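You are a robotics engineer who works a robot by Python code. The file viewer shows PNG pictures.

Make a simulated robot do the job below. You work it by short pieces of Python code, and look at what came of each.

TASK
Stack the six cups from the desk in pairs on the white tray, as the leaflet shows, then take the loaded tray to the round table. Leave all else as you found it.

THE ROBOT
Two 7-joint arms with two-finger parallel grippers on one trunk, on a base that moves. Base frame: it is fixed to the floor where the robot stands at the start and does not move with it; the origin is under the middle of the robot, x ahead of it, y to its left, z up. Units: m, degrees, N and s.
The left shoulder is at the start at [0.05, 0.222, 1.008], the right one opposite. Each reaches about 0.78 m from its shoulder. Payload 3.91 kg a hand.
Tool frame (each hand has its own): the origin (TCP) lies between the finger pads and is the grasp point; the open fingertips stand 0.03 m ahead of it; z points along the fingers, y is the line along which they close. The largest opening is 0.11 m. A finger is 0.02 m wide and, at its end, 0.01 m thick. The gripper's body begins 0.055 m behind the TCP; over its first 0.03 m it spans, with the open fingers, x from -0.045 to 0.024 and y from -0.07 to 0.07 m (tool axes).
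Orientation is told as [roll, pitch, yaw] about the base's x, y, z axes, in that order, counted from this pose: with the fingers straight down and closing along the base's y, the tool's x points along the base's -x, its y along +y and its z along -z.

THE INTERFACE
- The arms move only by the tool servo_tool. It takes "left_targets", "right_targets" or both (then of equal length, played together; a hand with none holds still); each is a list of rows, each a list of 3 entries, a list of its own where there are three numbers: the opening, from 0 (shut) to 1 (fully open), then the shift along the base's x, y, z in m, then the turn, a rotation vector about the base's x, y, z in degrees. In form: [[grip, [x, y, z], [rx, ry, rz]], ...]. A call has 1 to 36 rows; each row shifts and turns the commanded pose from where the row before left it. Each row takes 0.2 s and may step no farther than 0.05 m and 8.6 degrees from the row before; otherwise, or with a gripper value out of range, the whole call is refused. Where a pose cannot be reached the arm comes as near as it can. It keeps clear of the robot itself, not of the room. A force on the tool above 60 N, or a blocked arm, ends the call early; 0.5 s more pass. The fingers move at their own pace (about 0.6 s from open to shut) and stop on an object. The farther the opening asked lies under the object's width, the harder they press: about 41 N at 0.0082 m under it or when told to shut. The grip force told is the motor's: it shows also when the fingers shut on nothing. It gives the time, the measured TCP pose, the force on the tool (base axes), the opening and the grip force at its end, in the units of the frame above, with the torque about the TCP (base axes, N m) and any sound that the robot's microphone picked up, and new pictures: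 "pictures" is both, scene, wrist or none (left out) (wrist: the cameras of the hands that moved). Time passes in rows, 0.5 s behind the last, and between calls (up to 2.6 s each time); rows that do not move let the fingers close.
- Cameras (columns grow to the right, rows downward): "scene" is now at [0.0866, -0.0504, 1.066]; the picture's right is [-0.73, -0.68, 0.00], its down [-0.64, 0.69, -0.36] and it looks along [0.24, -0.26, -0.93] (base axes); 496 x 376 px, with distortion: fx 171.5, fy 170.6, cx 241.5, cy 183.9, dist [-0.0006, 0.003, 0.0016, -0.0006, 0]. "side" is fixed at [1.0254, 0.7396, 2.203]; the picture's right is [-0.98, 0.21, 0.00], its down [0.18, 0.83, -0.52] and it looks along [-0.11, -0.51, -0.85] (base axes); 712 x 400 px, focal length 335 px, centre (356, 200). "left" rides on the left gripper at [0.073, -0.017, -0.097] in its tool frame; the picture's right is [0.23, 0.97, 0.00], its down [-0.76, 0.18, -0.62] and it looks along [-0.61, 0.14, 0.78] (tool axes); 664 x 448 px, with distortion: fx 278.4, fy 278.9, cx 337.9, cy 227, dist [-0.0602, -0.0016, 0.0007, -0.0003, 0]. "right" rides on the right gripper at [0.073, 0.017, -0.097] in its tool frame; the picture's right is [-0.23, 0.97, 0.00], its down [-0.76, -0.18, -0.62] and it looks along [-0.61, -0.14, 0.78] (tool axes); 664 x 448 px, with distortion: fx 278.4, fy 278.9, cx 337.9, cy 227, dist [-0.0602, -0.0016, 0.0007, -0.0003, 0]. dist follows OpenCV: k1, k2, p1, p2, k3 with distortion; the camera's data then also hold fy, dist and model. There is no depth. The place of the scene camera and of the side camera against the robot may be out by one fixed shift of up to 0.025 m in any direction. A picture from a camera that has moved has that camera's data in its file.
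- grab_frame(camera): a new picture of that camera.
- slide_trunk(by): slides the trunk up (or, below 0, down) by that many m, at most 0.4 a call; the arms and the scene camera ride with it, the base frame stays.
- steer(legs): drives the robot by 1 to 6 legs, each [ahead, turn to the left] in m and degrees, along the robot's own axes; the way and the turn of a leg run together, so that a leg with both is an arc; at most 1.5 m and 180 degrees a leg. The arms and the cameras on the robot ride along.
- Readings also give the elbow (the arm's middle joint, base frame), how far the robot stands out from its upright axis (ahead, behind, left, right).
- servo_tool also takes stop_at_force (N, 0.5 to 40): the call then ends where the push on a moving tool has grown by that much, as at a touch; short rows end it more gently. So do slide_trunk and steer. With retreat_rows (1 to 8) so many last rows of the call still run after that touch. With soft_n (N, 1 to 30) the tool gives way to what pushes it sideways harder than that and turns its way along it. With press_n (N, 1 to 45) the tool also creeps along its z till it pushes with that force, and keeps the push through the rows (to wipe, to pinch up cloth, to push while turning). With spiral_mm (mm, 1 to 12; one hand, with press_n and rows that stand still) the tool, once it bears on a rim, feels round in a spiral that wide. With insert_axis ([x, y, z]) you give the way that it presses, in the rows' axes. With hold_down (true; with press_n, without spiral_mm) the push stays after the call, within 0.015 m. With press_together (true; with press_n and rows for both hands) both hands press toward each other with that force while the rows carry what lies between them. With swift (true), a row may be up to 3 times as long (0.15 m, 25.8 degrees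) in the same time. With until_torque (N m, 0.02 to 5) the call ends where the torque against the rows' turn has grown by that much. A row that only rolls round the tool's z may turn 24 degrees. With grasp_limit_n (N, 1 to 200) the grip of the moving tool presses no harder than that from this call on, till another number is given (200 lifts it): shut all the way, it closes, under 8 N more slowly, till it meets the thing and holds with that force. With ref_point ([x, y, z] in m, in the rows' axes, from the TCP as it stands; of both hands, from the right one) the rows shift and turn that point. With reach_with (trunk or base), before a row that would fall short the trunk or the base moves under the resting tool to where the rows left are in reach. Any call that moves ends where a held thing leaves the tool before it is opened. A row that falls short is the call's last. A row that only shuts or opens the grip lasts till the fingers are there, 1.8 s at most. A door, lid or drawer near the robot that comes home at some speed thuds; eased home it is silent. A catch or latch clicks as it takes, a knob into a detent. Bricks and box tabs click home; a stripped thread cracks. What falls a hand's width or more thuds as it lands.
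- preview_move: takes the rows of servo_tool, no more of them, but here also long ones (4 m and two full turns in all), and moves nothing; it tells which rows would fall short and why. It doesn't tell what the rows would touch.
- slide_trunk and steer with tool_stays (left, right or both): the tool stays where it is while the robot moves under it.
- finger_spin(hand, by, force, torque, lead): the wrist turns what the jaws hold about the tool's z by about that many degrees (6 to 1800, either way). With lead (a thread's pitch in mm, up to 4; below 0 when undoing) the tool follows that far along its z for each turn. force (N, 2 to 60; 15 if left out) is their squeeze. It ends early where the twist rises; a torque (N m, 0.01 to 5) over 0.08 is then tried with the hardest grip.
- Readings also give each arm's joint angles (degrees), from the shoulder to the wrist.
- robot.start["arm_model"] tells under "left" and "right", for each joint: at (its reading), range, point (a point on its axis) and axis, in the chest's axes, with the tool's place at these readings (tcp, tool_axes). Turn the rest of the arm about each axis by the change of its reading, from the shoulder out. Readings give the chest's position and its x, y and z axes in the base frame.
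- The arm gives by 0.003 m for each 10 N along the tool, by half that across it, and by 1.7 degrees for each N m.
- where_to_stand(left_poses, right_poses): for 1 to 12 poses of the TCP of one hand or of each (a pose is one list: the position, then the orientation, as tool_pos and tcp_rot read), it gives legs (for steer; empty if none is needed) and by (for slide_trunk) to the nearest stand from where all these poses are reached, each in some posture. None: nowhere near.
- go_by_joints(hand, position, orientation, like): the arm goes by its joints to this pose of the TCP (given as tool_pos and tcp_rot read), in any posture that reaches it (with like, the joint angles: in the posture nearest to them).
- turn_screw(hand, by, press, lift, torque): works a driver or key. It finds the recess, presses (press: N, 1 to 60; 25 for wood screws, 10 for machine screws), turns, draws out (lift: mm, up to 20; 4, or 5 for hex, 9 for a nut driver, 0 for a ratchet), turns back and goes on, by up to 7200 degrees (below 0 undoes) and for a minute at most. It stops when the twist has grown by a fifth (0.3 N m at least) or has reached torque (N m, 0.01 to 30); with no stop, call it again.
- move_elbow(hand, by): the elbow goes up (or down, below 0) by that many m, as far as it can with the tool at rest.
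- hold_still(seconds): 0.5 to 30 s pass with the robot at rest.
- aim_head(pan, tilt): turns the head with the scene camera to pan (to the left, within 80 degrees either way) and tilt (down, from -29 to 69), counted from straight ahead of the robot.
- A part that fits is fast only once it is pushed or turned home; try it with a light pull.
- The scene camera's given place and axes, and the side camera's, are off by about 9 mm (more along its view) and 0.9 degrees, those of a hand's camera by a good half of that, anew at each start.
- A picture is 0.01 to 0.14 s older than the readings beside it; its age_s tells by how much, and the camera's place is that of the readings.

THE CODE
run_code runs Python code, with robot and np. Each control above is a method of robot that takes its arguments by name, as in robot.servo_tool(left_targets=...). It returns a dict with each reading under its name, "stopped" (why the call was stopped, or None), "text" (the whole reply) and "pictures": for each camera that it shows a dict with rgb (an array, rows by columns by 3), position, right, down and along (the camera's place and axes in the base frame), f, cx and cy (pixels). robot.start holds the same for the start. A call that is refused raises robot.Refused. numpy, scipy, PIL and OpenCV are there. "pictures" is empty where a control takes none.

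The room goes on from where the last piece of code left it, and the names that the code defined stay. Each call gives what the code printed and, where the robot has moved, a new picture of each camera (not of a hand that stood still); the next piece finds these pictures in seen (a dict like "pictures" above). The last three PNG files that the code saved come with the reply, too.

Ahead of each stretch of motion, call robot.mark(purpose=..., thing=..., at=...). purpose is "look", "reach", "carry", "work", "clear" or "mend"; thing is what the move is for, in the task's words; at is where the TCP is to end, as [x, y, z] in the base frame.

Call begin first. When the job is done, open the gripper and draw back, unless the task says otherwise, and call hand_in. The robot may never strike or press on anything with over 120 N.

Request:
begin()

```text
The code runs in /workdir/runs/start0.
time: 0.0
left_tool_pos: [0.3395, 0.3973, 0.9436]
left_tcp_rot: [0.0, 0.0, 0.1]
left_force: [-0.4, -0.2, 0.8]
left_moment: [0.0, 0.02, -0.02]
left_finger_gap: 0.1099
left_grasp_force: 0.0
left_joint angles: [-1.8, 108.1, 14.2, 112.0, 111.4, -94.1, 25.4]
left_elbow: [0.0703, 0.502, 1.1019]
right_tool_pos: [0.388, -0.3086, 1.0288]
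right_tcp_rot: [0.0, 0.0, 0.0]
right_force: [-0.5, 0.1, -0.9]
right_moment: [0.01, -0.06, -0.03]
right_finger_gap: 0.1101
right_grasp_force: 0.1
right_joint angles: [-23.3, 127.6, 42.2, 99.8, -54.0, 95.6, -147.2]
right_elbow: [0.1406, -0.4527, 1.177]
trunk travel left (down, up): [-0.25, 0.232]
robot x, y, heading: [-0.0009, -0.0013, -0.0]
stands out: [0.435, 0.293, 0.573, 0.524]
chest position: [0.0004, -0.0, 1.0075]
chest axes: [[1.0, 0.0, 0.0], [0.0, 1.0, 0.0], [0.0, 0.0, 1.0]]
head pan, tilt: [-47.2, 69.2]
at 0 s; pictures: scene, right, left, side
```

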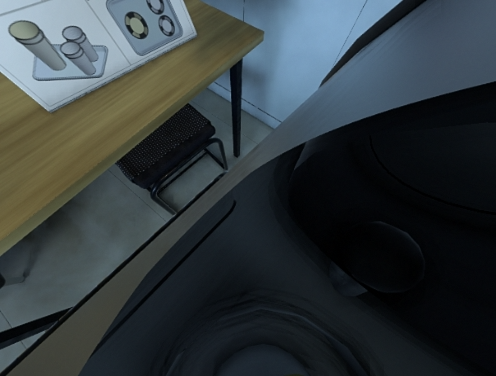

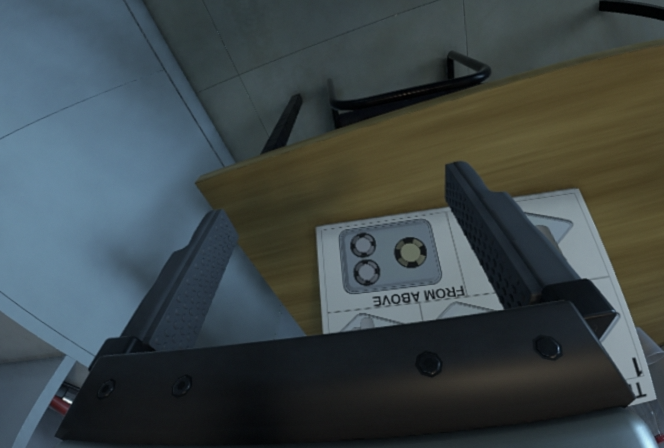

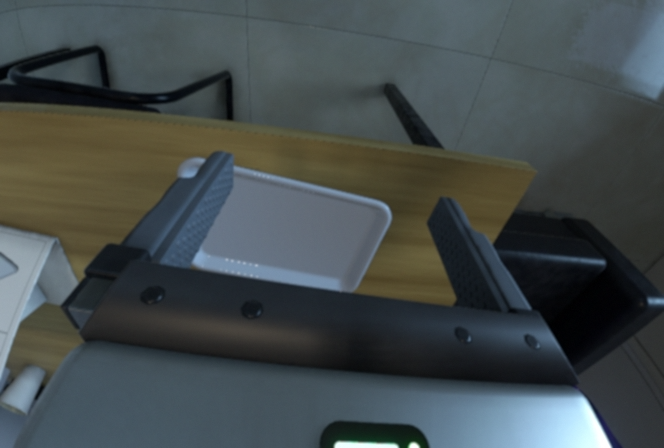

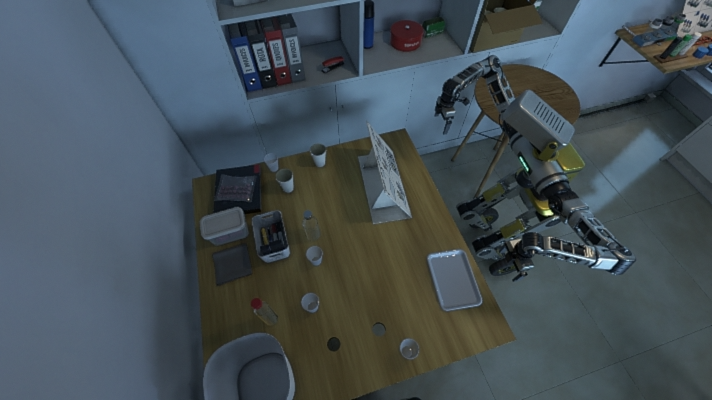

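```python
from PIL import Image
import json
print(robot.start.keys())
for k,v in robot.start.items():
    if k!='pictures' and k!='text': print(k, v)
for k,p in robot.start['pictures'].items():
    print(k,{a:(b if a!='rgb' else b.shape) for a,b in p.items()})
def save(p,name,s=2,box=None,gain=1.0):
    a=p['rgb'] if isinstance(p,dict) else p
    a=np.clip(255*(a/255.)**(1/gain),0,255).astype(np.uint8)
    im=Image.fromarray(a)
    if box: im=im.crop(box)
    im=im.resize((int(im.width*s),int(im.height*s)),Image.LANCZOS); im.save(name)
P0=robot.start['pictures']
save(P0['side'],'side.png',4,(180,110,540,400),1.4)
save(P0['side'],'side2.png',4,(400,0,712,300),1.4)
```

```text
dict_keys(['stopped', 'text', 'time', 'left_tool_pos', 'left_tcp_rot', 'left_force', 'left_moment', 'left_finger_gap', 'left_grasp_force', 'left_joint angles', 'left_elbow', 'right_tool_pos', 'right_tcp_rot', 'right_force', 'right_moment', 'right_finger_gap', 'right_grasp_force', 'right_joint angles', 'right_elbow', 'trunk travel left (down, up)', 'robot x, y, heading', 'stands out', 'chest position', 'chest axes', 'head pan, tilt', 'pictures', 'arm_model'])
stopped None
time 0.0
left_tool_pos [0.3395, 0.3973, 0.9436]
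left_tcp_rot [0.0, 0.0, 0.1]
left_force [-0.4, -0.2, 0.8]
left_moment [0.0, 0.02, -0.02]
left_finger_gap 0.1099
left_grasp_force 0.0
left_joint angles [-1.8, 108.1, 14.2, 112.0, 111.4, -94.1, 25.4]
left_elbow [0.0703, 0.502, 1.1019]
right_tool_pos [0.388, -0.3086, 1.0288]
right_tcp_rot [0.0, 0.0, 0.0]
right_force [-0.5, 0.1, -0.9]
right_moment [0.01, -0.06, -0.03]
right_finger_gap 0.1101
right_grasp_force 0.1
right_joint angles [-23.3, 127.6, 42.2, 99.8, -54.0, 95.6, -147.2]
right_elbow [0.1406, -0.4527, 1.177]
trunk travel left (down, up) [-0.25, 0.232]
robot x, y, heading [-0.0009, -0.0013, -0.0]
stands out [0.435, 0.293, 0.573, 0.524]
chest position [0.0004, -0.0, 1.0075]
chest axes [[1.0, 0.0, 0.0], [0.0, 1.0, 0.0], [0.0, 0.0, 1.0]]
head pan, tilt [-47.2, 69.2]
arm_model {'left': {'at': [-1.83, 108.1, 14.24, 111.99, 111.38, -94.1, 25.38], 'range': [[-66.0, 170.0], [-23.0, 147.0], [-147.0, 147.0], [2.0, 144.0], [-164.0, 164.0], [-115.0, 115.0], [-172.0, 172.0]], 'point': [[0.05, 0.1578, 0.0], [0.05, 0.2222, 0.0], [0.0509, 0.3071, 0.0277], [0.0725, 0.5036, 0.0965], [0.1631, 0.4813, 0.1104], [0.3396, 0.3977, 0.1244], [0.3396, 0.3977, 0.0694]], 'axis': [[0.0, -1.0, 0.0], [0.9995, 0.0, -0.0319], [-0.0099, -0.9505, -0.3106], [0.2164, 0.3012, -0.9287], [-0.9015, 0.4268, -0.0717], [-0.4279, -0.9038, -0.0002], [-0.0002, -0.0002, 1.0]], 'slides': [False, False, False, False, False, False, False], 'tcp': [0.3396, 0.3978, -0.0656], 'tool_axes': [[-1.0, -0.0009, -0.0002], [-0.0009, 1.0, 0.0002], [0.0002, 0.0002, -1.0]]}, 'right': {'at': [-23.27, 127.6, 42.24, 99.83, -53.96, 95.61, -147.16], 'range': [[-66.0, 170.0], [-23.0, 147.0], [-147.0, 147.0], [2.0, 144.0], [-164.0, 164.0], [-115.0, 115.0], [-172.0, 172.0]], 'point': [[0.05, -0.1578, 0.0], [0.05, -0.2222, 0.0], [0.0715, -0.293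, 0.05], [0.1395, -0.4498, 0.1707], [0.2244, -0.4143, 0.1915], [0.3882, -0.3087, 0.2107], [0.3882, -0.3087, 0.1557]], 'axis': [[0.0, -1.0, 0.0], [-0.9186, 0.0, 0.3951], [0.2411, -0.7923, 0.5605], [-0.3857, 0.4517, 0.8045], [0.8363, 0.5394, 0.0981], [-0.542, 0.8404, -0.0004], [0.0005, -0.0001, -1.0]], 'slides': [False, False, False, False, False, False, False], 'tcp': [0.3883, -0.3087, 0.0207], 'tool_axes': [[-1.0, 0.0003, -0.0005], [0.0003, 1.0, -0.0001], [0.0005, -0.0001, -1.0]]}}
scene {'position': array([ 0.0866, -0.0504,  1.066 ]), 'right': array([-0.7339, -0.6792,  0.    ]), 'down': array([-0.635 ,  0.6861, -0.3551]), 'along': array([ 0.2412, -0.2606, -0.9348]), 'f': 171.5, 'cx': 241.5, 'cy': 183.9, 'fy': 170.6, 'dist': array([-0.0006,  0.003 ,  0.0016, -0.0006,  0.    ]), 'model': 'radial', 'age_s': 0.036, 'rgb': (376, 496, 3)}
right {'position': array([ 0.3143, -0.2916,  1.1266]), 'right': array([2.258e-01, 9.742e-01, 2.000e-04]), 'down': array([ 0.7613, -0.1767,  0.6238]), 'along': array([ 0.6078, -0.1408, -0.7815]), 'f': 278.4, 'cx': 337.9, 'cy': 227.0, 'fy': 278.9, 'dist': array([-0.0602, -0.0016,  0.0007, -0.0003,  0.    ]), 'model': 'radial', 'age_s': 0.038, 'rgb': (448, 664, 3)}
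left {'position': array([0.266 , 0.3826, 1.0401]), 'right': array([-0.2275,  0.9737,  0.0014]), 'down': array([0.7617, 0.1771, 0.6233]), 'along': array([ 0.6067,  0.1429, -0.782 ]), 'f': 278.4, 'cx': 337.9, 'cy': 227.0, 'fy': 278.9, 'dist': array([-0.0602, -0.0016,  0.0007, -0.0003,  0.    ]), 'model': 'radial', 'age_s': 0.028, 'rgb': (448, 664, 3)}
side {'position': array([1.0254, 0.7396, 2.203 ]), 'right': array([-0.9773,  0.2117,  0.    ]), 'down': array([ 0.1806,  0.8338, -0.5217]), 'along': array([-0.1104, -0.5099, -0.8531]), 'f': 334.8, 'cx': 356.0, 'cy': 200.0, 'age_s': 0.085, 'rgb': (400, 712, 3)}
at 0 s; pictures: side.png, side2.png
```

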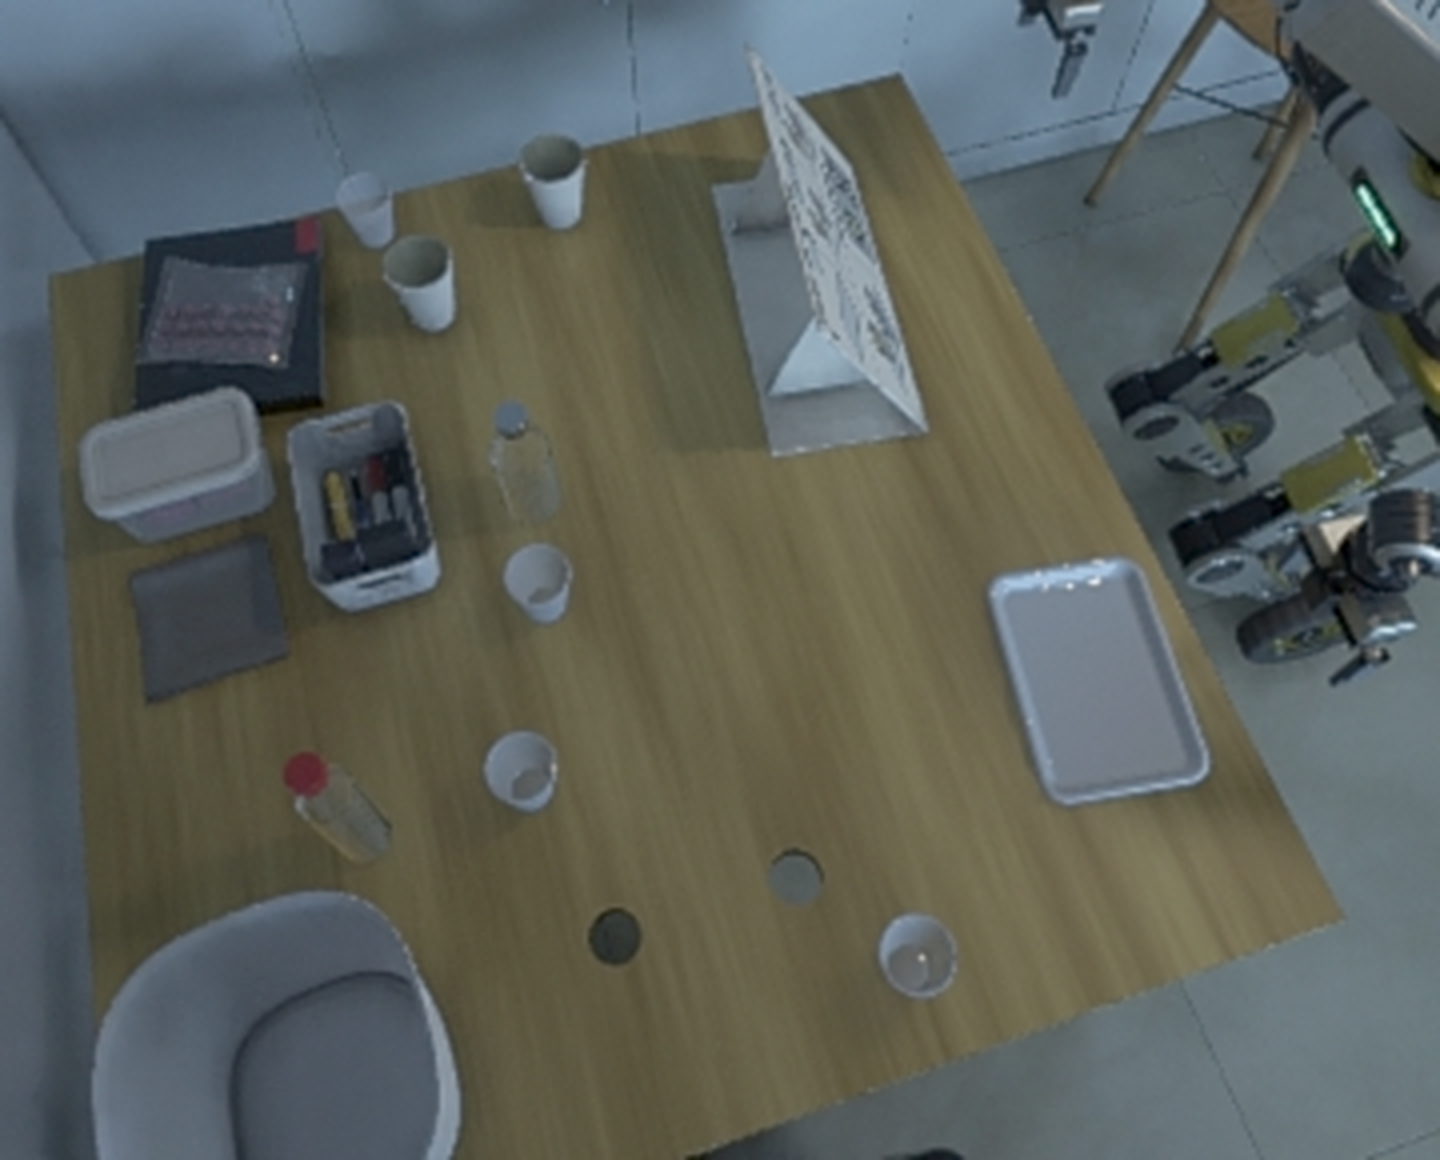

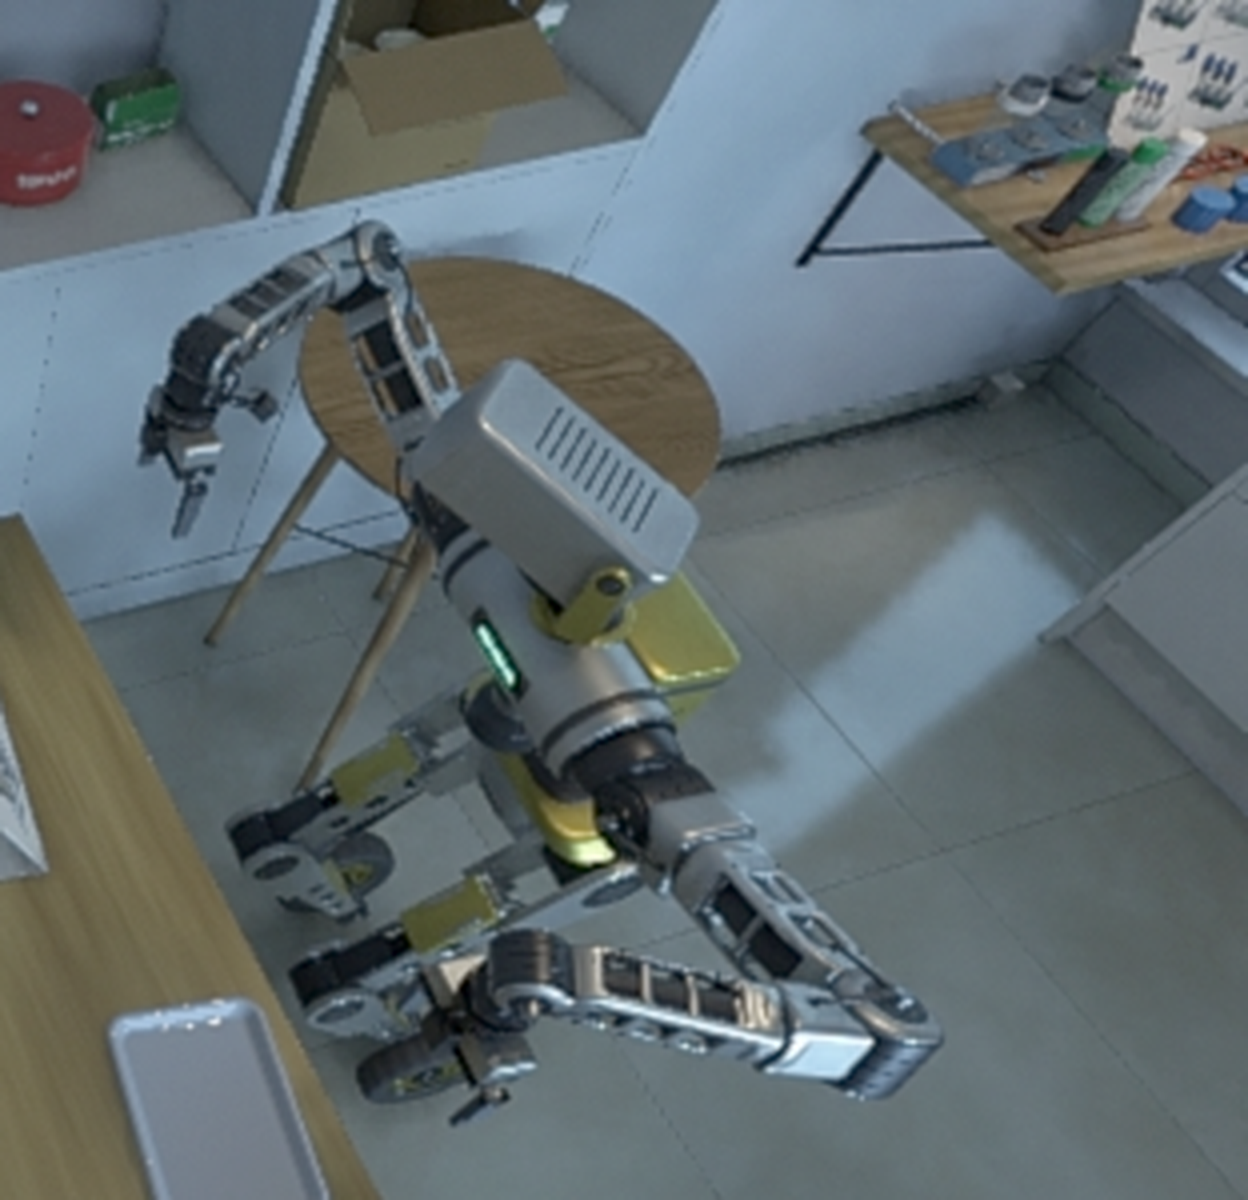

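```python
robot.mark(purpose="look", thing="leaflet", at=[0.388,-0.3086,1.0288])
r=robot.aim_head(pan=-12,tilt=25)
S1=r['pictures']['scene']
print({a:(b if a!='rgb' else b.shape) for a,b in S1.items()})
save(S1,'s1.png',3,None,1.3)
```

```text
{'position': array([ 0.1636, -0.0261,  1.1452]), 'right': array([-0.207 , -0.9783,  0.    ]), 'down': array([-0.4135,  0.0875, -0.9063]), 'along': array([ 0.8866, -0.1876, -0.4227]), 'f': 171.5, 'cx': 241.5, 'cy': 183.9, 'fy': 170.6, 'dist': array([-0.0006,  0.003 ,  0.0016, -0.0006,  0.    ]), 'model': 'radial', 'age_s': 0.049, 'rgb': (376, 496, 3)}
at 2 s; pictures: scene, side, s1.png
```

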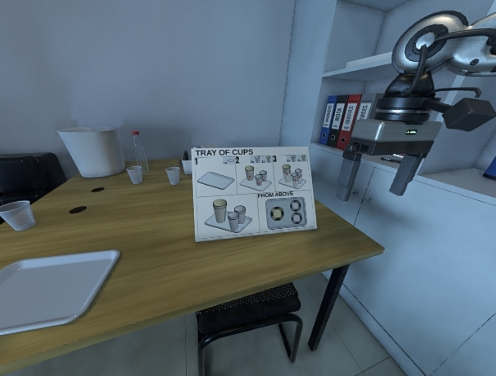

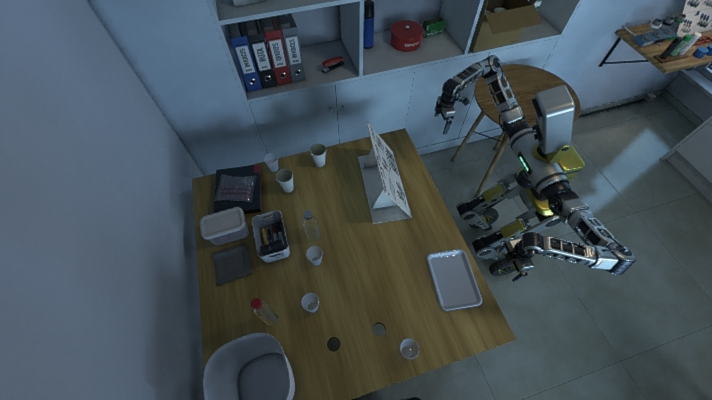

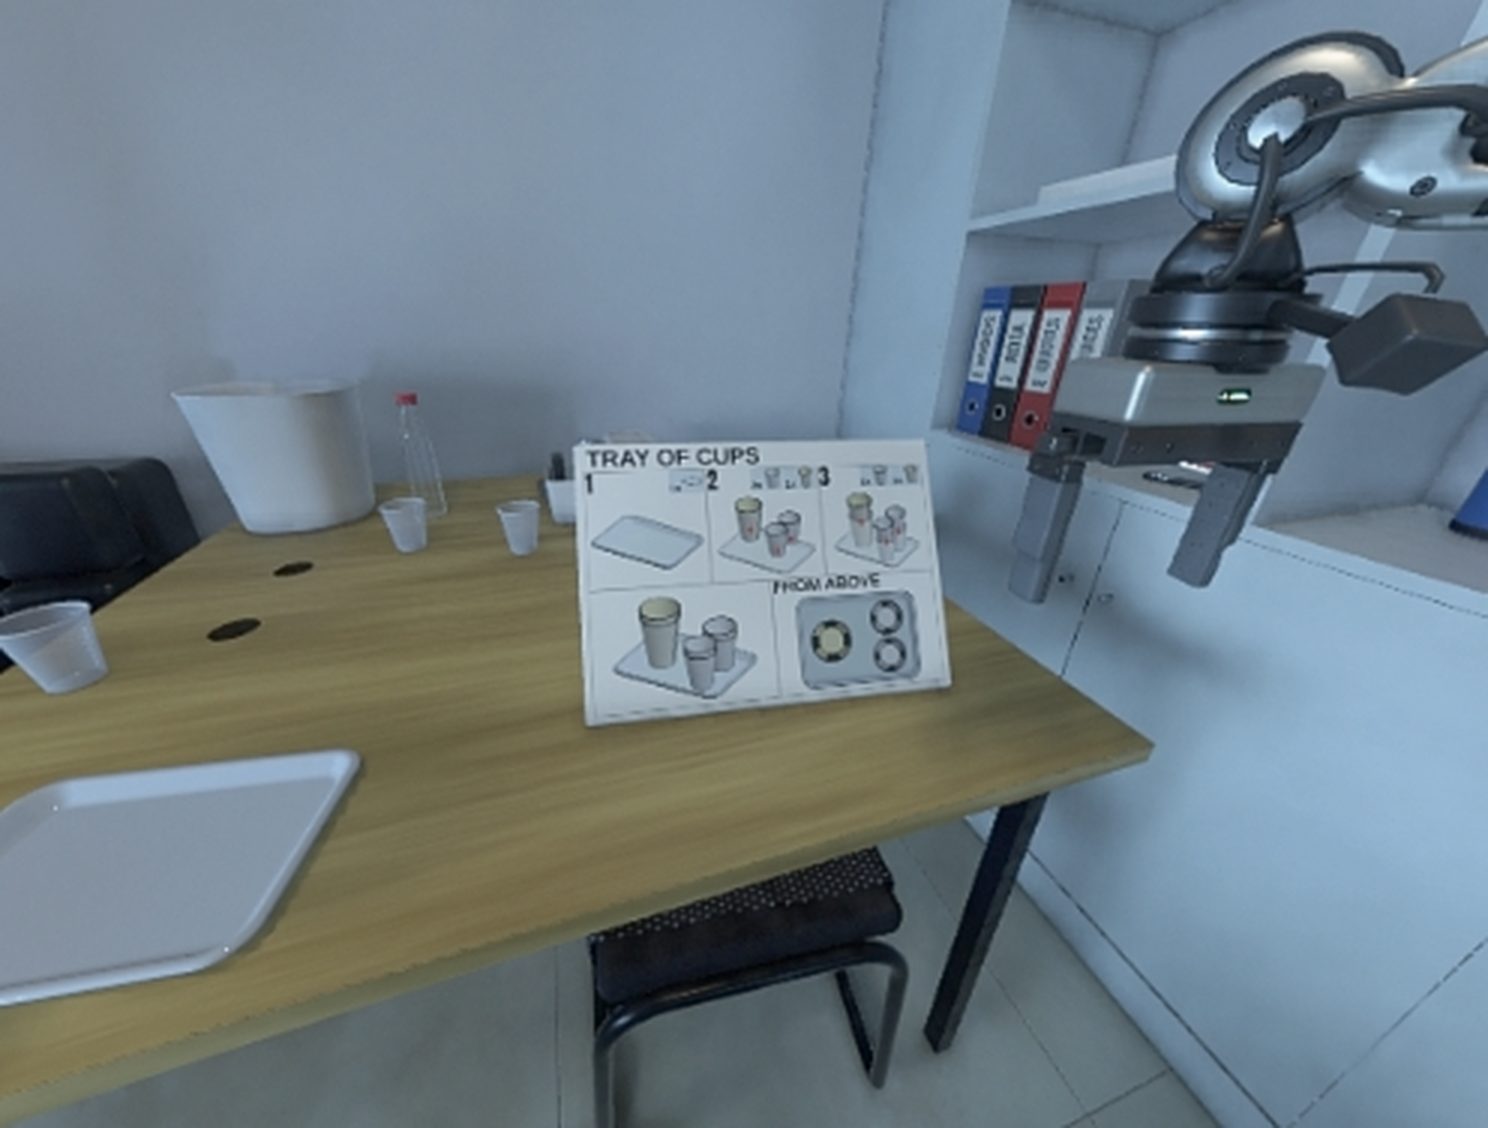

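```python
def avg(cam,n=6):
    ps=[robot.grab_frame(camera=cam) for _ in range(n)]
    ps=[(q['pictures'][cam] if 'pictures' in q else q) for q in ps]
    p=dict(ps[-1]); p['rgb']=np.mean([q['rgb'].astype(float) for q in ps],0)
    return p
S1=avg('scene'); D1=avg('side'); R1=avg('right'); L1=avg('left')
save(S1,'a.png',10,(185,140,325,250),1.2)
save(np.rot90(R1['rgb'],2),'b.png',4,(0,20,370,290),1.5)
save(P0['scene'],'c.png',6,(0,0,220,130),1.2)
```

```text
at 2 s; pictures: a.png, b.png, c.png
```

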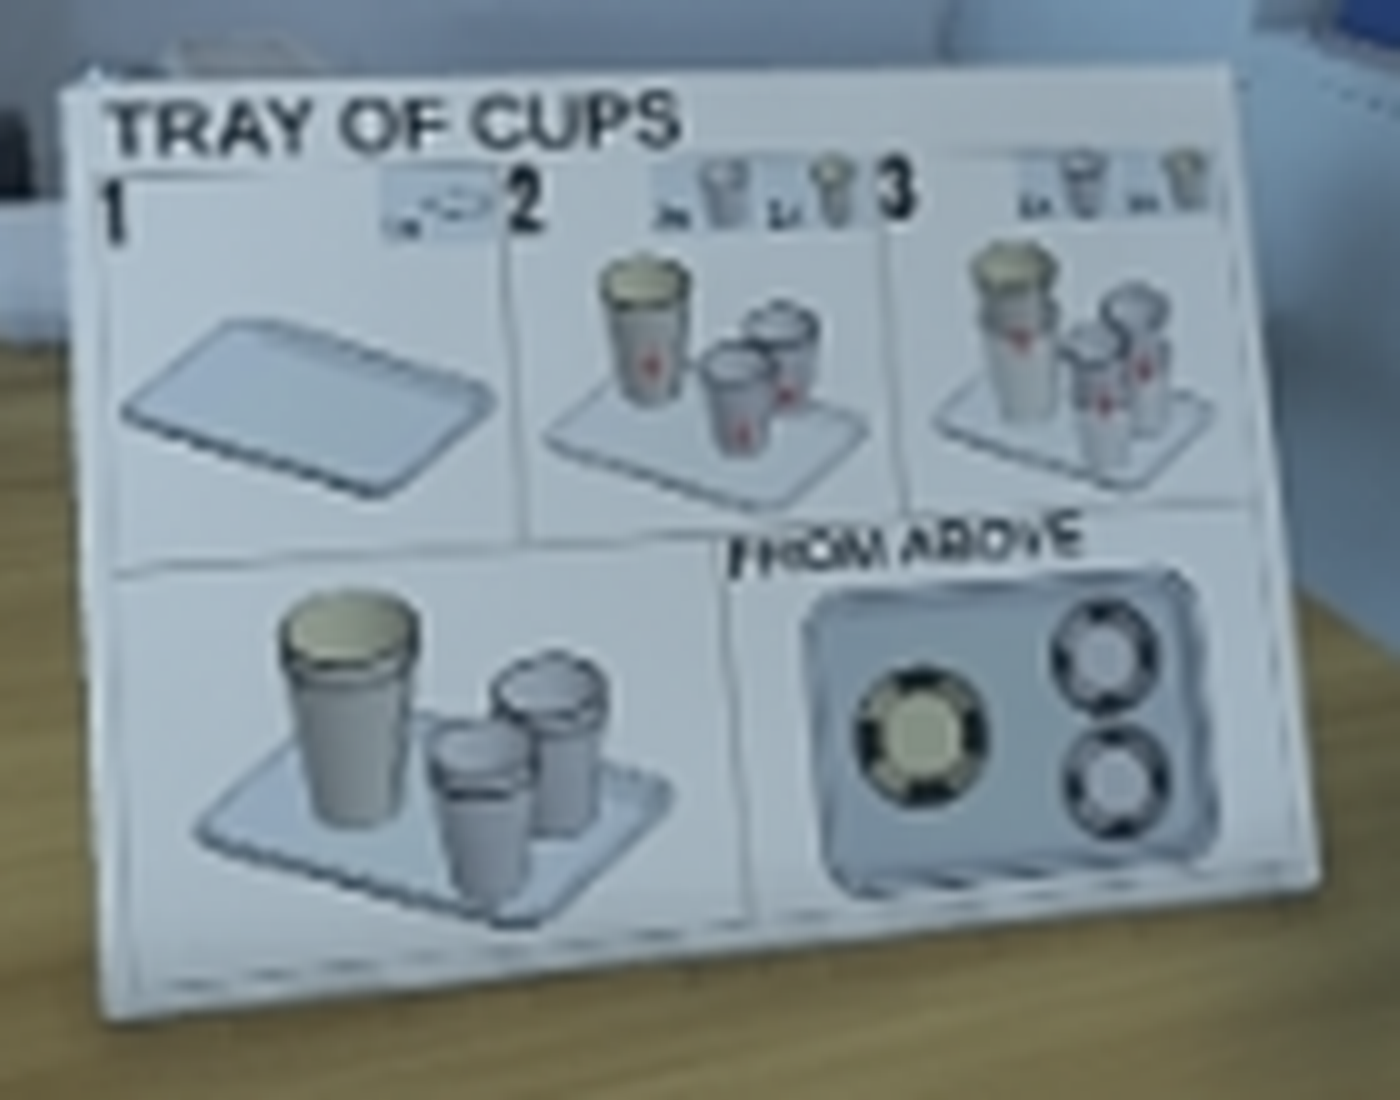

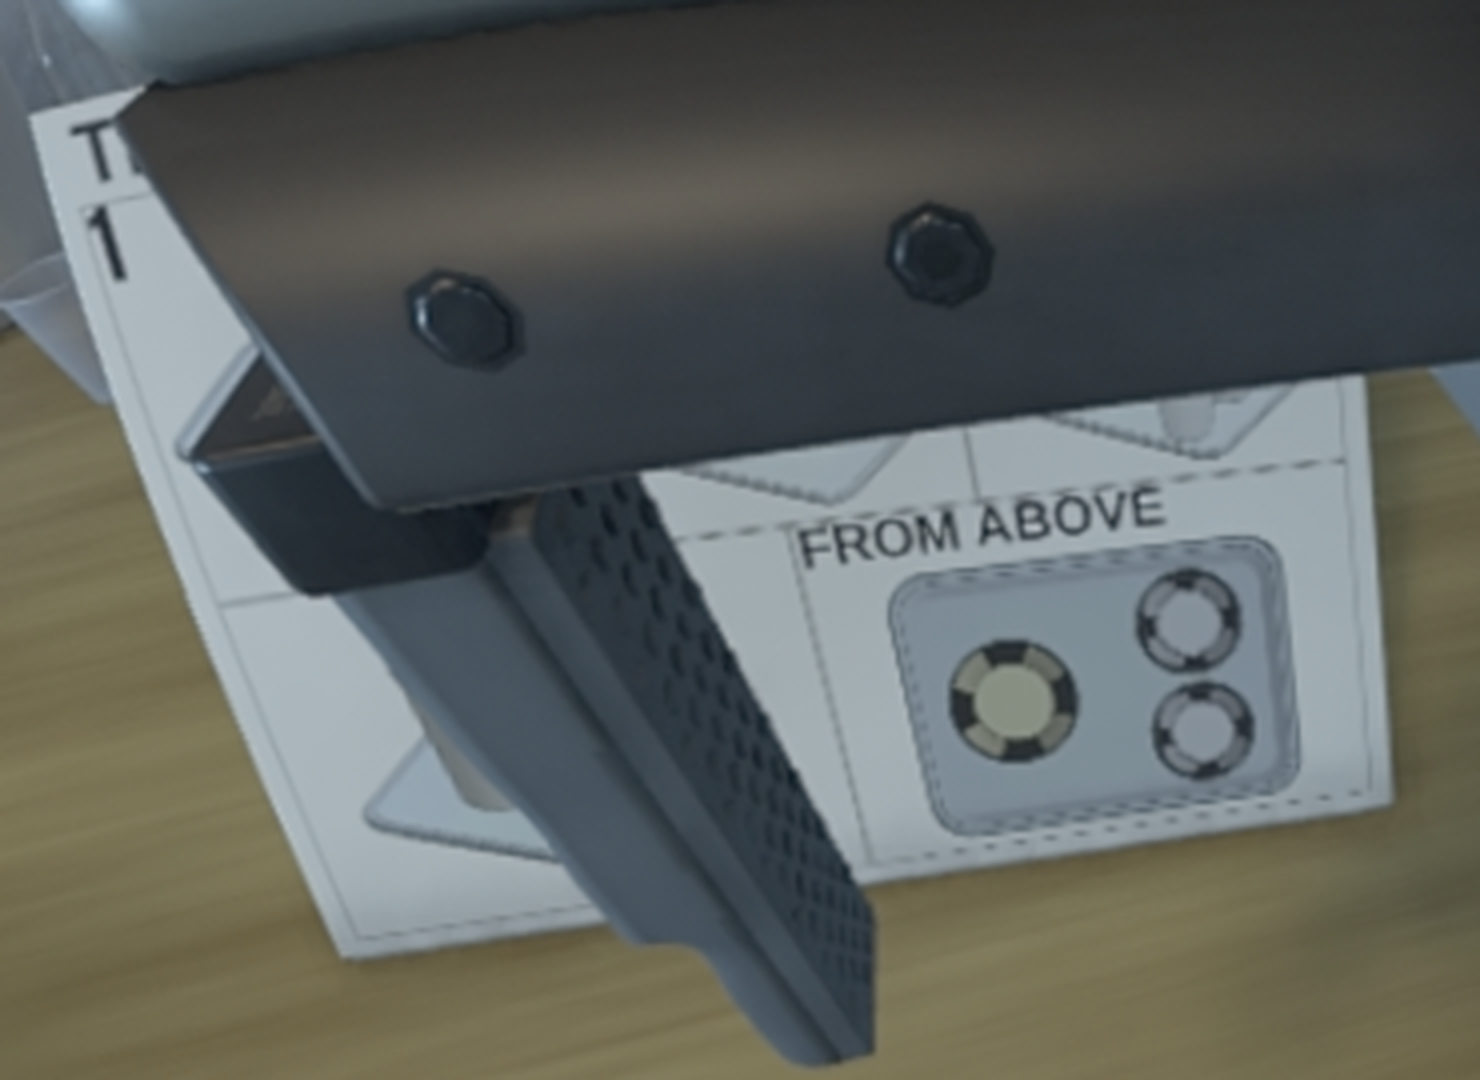

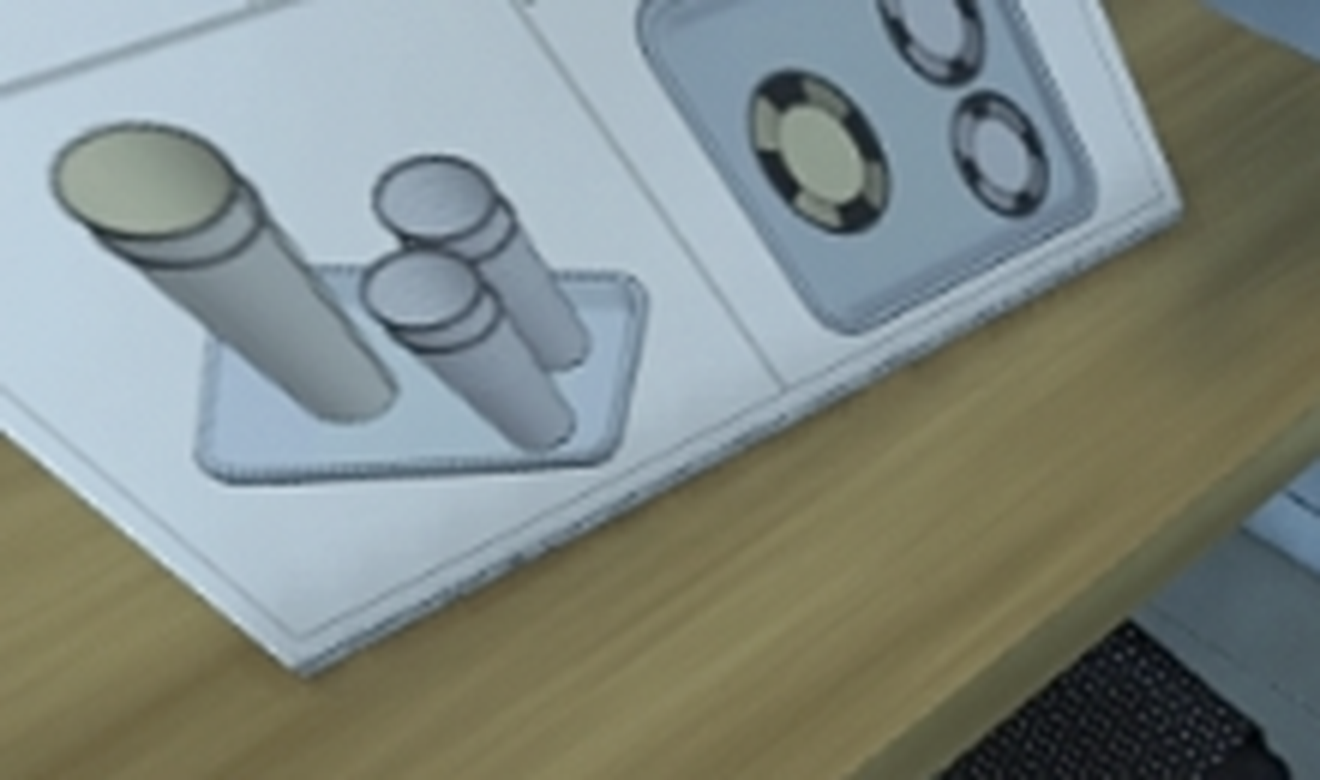

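```python
import cv2
from scipy.spatial.transform import Rotation as Rot
from scipy.optimize import least_squares
np.set_printoptions(precision=4,suppress=True,linewidth=160)
def KD(p):
    K=np.array([[p['f'],0,p['cx']],[0,p.get('fy',p['f']),p['cy']],[0,0,1.]])
    return K,np.array(p.get('dist',np.zeros(5)),float)
def RM(p): return np.array([p['right'],p['down'],p['along']],float).T
def ray(p,uv):
    K,d=KD(p); uv=np.array(uv,float).reshape(-1,1,2)
    n=cv2.undistortPointsIter(uv,K,d,None,None,(3,50,1e-9)).reshape(-1,2)
    v=np.c_[n,np.ones(len(n))]@RM(p).T
    v/=np.linalg.norm(v,axis=1)[:,None]
    return v
def onz(p,uv,z):
    v=ray(p,uv); o=np.array(p['position'])
    return np.squeeze(o+v*((z-o[2])/v[:,2])[:,None])
def proj(p,X):
    K,d=KD(p); X=np.array(X,float).reshape(-1,3)
    c=(X-np.array(p['position']))@RM(p)
    return np.squeeze(cv2.projectPoints(c,np.zeros(3),np.zeros(3),K,d)[0].reshape(-1,2))
def tri(obs):
    A=np.zeros((3,3));b=np.zeros(3);L=[]
    for p,uv in obs:
        v=ray(p,uv)[0];o=np.array(p['position']);M=np.eye(3)-np.outer(v,v);A+=M;b+=M@o;L.append((M,o))
    X=np.linalg.solve(A,b)
    return X,[round(float(np.linalg.norm(M@(X-o))),4) for M,o in L]
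def sd(u,v): return ((u+.5)/4-.5+180,(v+.5)/4-.5+110)
def s3(u,v): return ((u+.5)/3-.5,(v+.5)/3-.5)
print('corner R',tri([(D1,sd(902,73)),(S1,s3(1153,745)),(R1,(195,181)),(P0['scene'],(263,31))]))
print('corner L',tri([(D1,sd(1346,917)),(L1,(537,168))]))
print('hole1',tri([(D1,sd(796,877)),(S1,s3(234,629))]))
print('hole2',tri([(D1,sd(615,936)),(S1,s3(293,569))]))
print('leaf BL',tri([(D1,sd(927,431)),(S1,s3(587,725)),(R1,(578,188.5)),(P0['scene'],(50.5,112))]))
print('leaf BR',tri([(S1,s3(951,686)),(R1,(315.5,226.5)),(P0['scene'],(197,35))]))
print('leaf TR',tri([(D1,sd(749,47)),(S1,s3(924,439))]))
print('leaf TL',tri([(D1,sd(820,320)),(S1,s3(574,445)),(R1,(655.5,398.5))]))
for n,a,b in [('A',(918,955),(45,620)),('B',(521,768),(403,505)),('C',(537,573),(518,508))]:
    print(n,tri([(D1,sd(*a)),(S1,s3(*b))]))
save(D1,'a.png',10,(250,135,345,205),1.3)
save(D1,'b.png',10,(290,235,430,370),1.3)
save(S1,'c.png',7,(0,150,200,340),1.3)
```

```text
corner R (array([ 0.4589, -0.5455,  0.7508]), [0.0074, 0.0116, 0.01, 0.0026])
corner L (array([0.3474, 0.6506, 0.749 ]), [0.0064, 0.0064])
hole1 (array([0.8781, 0.5008, 0.7572]), [0.001, 0.001])
hole2 (array([1.0681, 0.5188, 0.7574]), [0.0032, 0.0032])
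leaf BL (array([0.5981, 0.0296, 0.7609]), [0.0041, 0.0066, 0.0083, 0.002])
leaf BR (array([ 0.5984, -0.4006,  0.7395]), [0.008, 0.0057, 0.0056])
leaf TR (array([ 0.7259, -0.3958,  1.0098]), [0.0044, 0.0044])
leaf TL (array([0.7441, 0.0153, 1.0231]), [0.0047, 0.0089, 0.0053])
A (array([0.7929, 0.6043, 0.8383]), [0.0012, 0.0012])
B (array([1.1315, 0.3546, 0.836 ]), [0.0016, 0.0016])
C (array([1.0841, 0.1517, 0.8335]), [0.0046, 0.0046])
at 2 s; pictures: a.png, b.png, c.png
```

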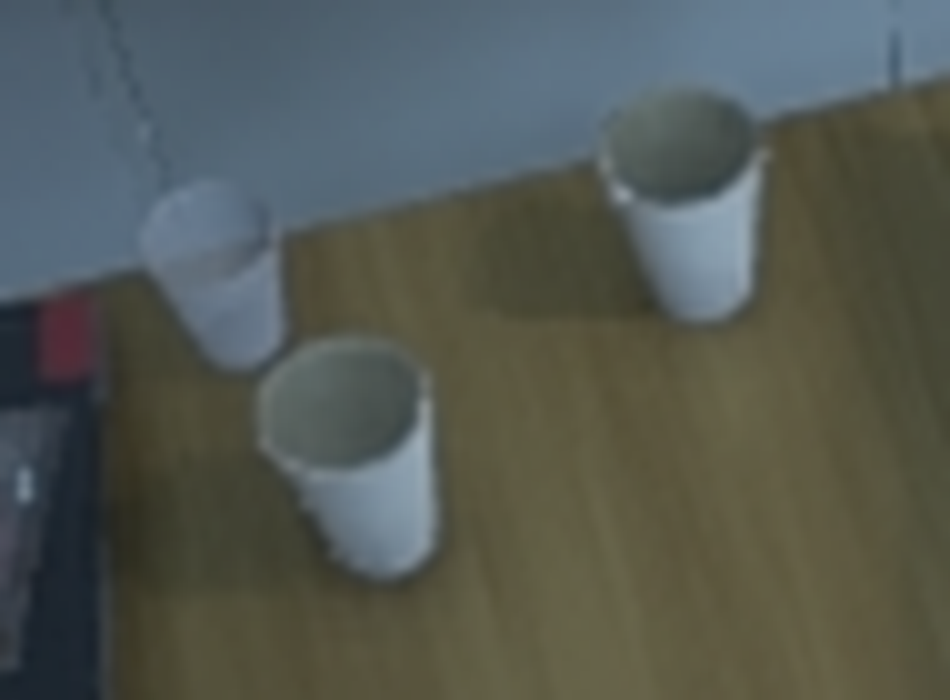

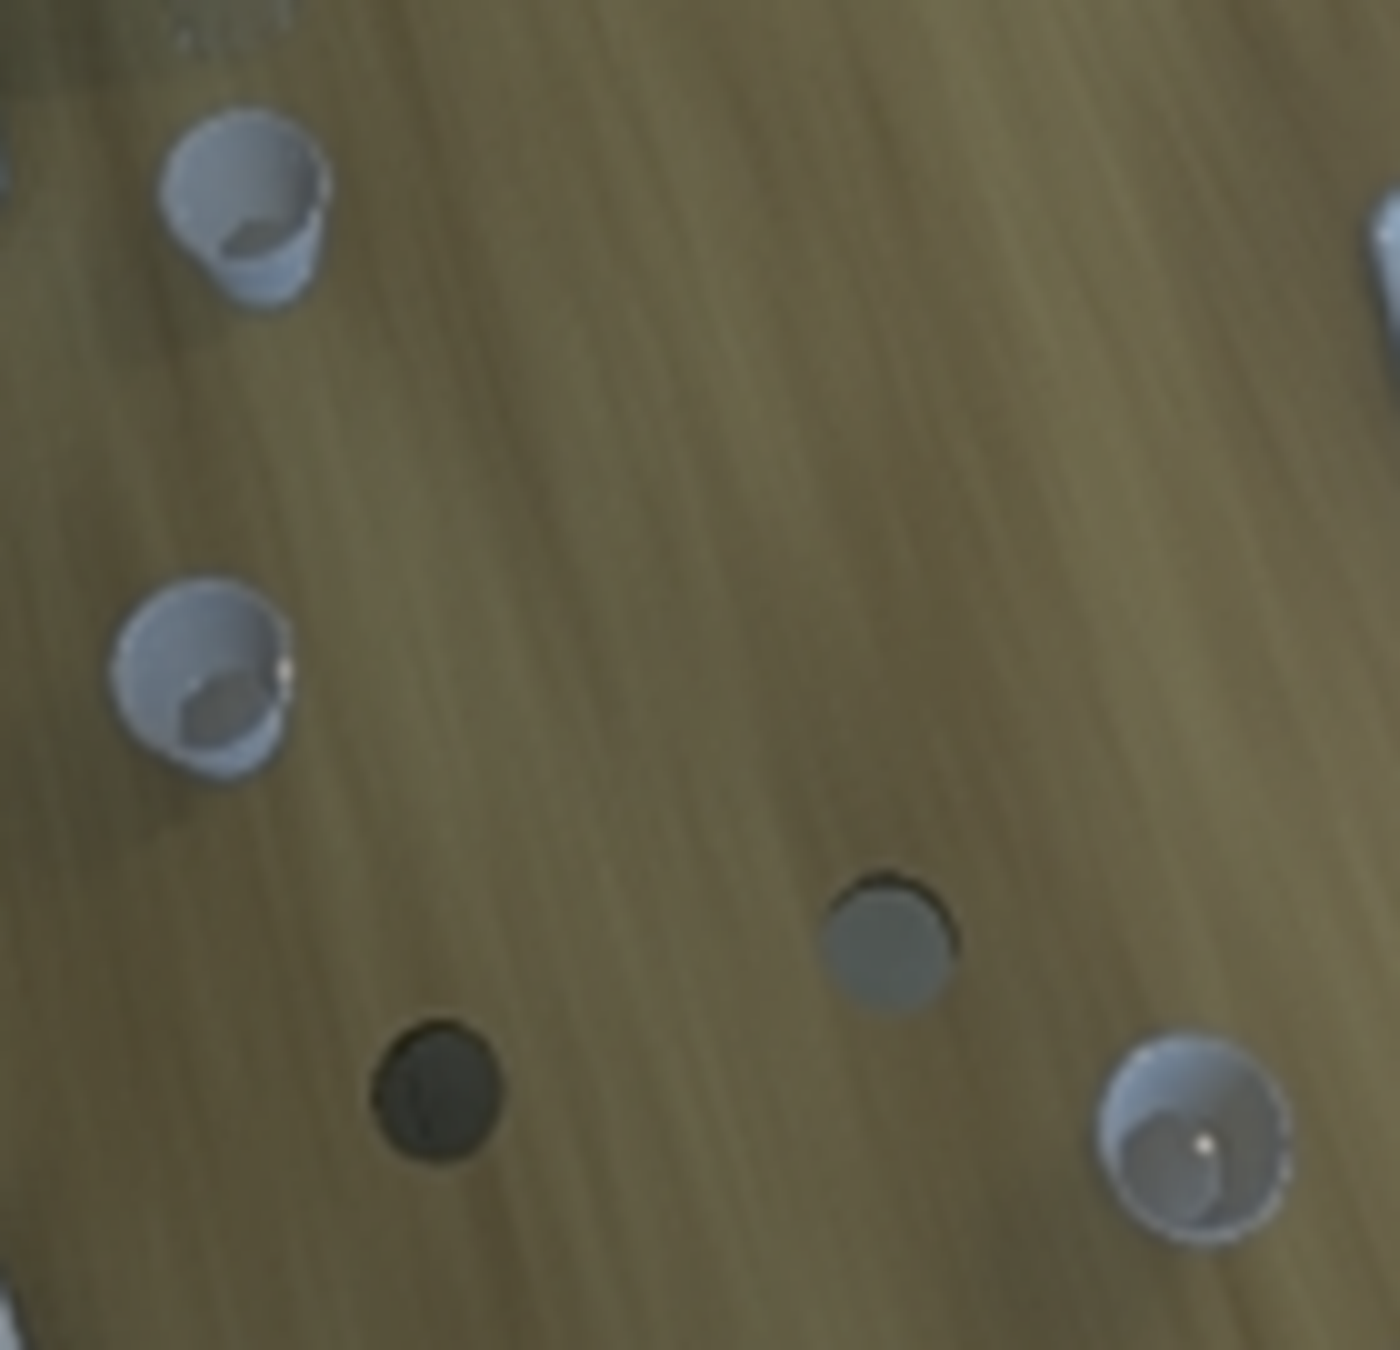

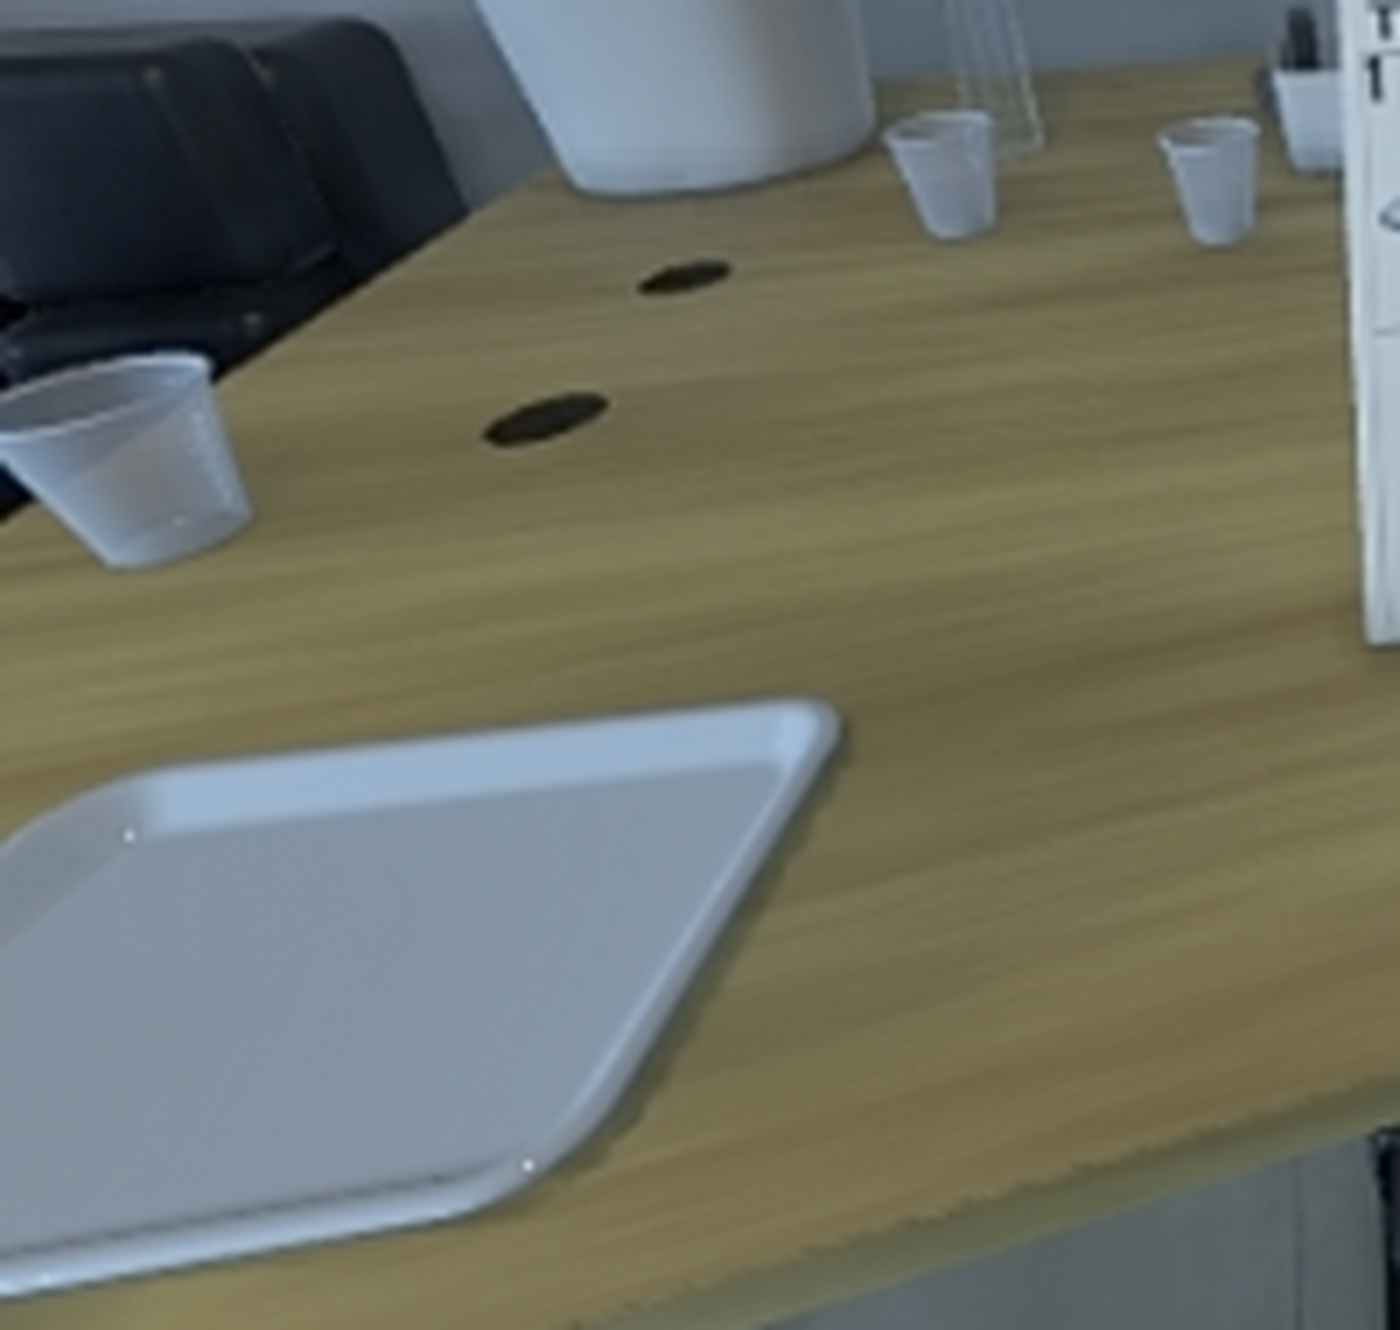

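```python
from PIL import ImageDraw
def ortho(p,z,x0,x1,y0,y1,res=0.002,name='o.png',grid=0.1,gain=1.3,pts=()):
    # picture: up = +x, left = +y
    xs=np.arange(x1,x0,-res); ys=np.arange(y1,y0,-res)
    X,Y=np.meshgrid(xs,ys,indexing='ij')
    W=np.c_[X.ravel(),Y.ravel(),np.full(X.size,z)]
    uv=proj(p,W).astype(np.float32)
    c=(W-np.array(p['position']))@RM(p)
    bad=(c[:,2]<0.02)|(np.hypot(c[:,0],c[:,1])>2.0*c[:,2]); uv[bad]=-10
    im=cv2.remap(p['rgb'].astype(np.float32),uv[:,0].reshape(X.shape),uv[:,1].reshape(X.shape),cv2.INTER_CUBIC)
    im=np.clip(255*(np.clip(im,0,255)/255)**(1/gain),0,255).astype(np.uint8)
    I=Image.fromarray(im); d=ImageDraw.Draw(I,'RGBA')
    if grid:
        for x in np.arange(np.ceil(x0/grid)*grid,x1,grid):
            r=(x1-x)/res; d.line([(0,r),(I.width,r)],fill=(255,255,0,60)); d.text((2,r),'%.2f'%x,fill=(255,255,0))
        for y in np.arange(np.ceil(y0/grid)*grid,y1,grid):
            r=(y1-y)/res; d.line([(r,0),(r,I.height)],fill=(255,255,0,60)); d.text((r,2),'%.2f'%y,fill=(255,255,0))
    for q in pts:
        u,v=(y1-q[1])/res,(x1-q[0])/res; rr=(q[2] if len(q)>2 else 0.003)/res
        d.ellipse([u-rr,v-rr,u+rr,v+rr],outline=(255,0,0))
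    if name: I.save(name)
    return im
ortho(D1,0.75,-1.0,1.8,-1.4,1.2,0.002,'a.png')
ortho(D1,0.0,-1.6,1.2,-1.8,1.6,0.0025,'b.png',grid=0.2)
def za(u,v): return ((u+.5)/10-.5+250,(v+.5)/10-.5+135)
def zb(u,v): return ((u+.5)/10-.5+290,(v+.5)/10-.5+235)
print('P1',onz(D1,za(703,285),0.75),onz(D1,za(680,148),0.865))
print('P2',onz(D1,za(383,538),0.75),onz(D1,za(345,403),0.865))
print('D',onz(D1,za(243,336),0.75),onz(D1,za(208,232),0.832))
print('C',onz(D1,zb(245,182),0.832),'B',onz(D1,zb(202,665),0.832),'A',onz(D1,zb(1193,1138),0.832))
```

```text
P1 [ 0.9801 -0.4015  0.75  ] [ 0.9814 -0.4017  0.865 ]
P2 [ 1.1685 -0.2732  0.75  ] [ 1.1669 -0.2764  0.865 ]
D [ 1.2283 -0.4199  0.75  ] [ 1.2289 -0.4259  0.832 ]
C [1.0848 0.1459 0.832 ] B [1.1327 0.3496 0.832 ] A [0.7919 0.6043 0.832 ]
at 2 s; pictures: a.png, b.png
```

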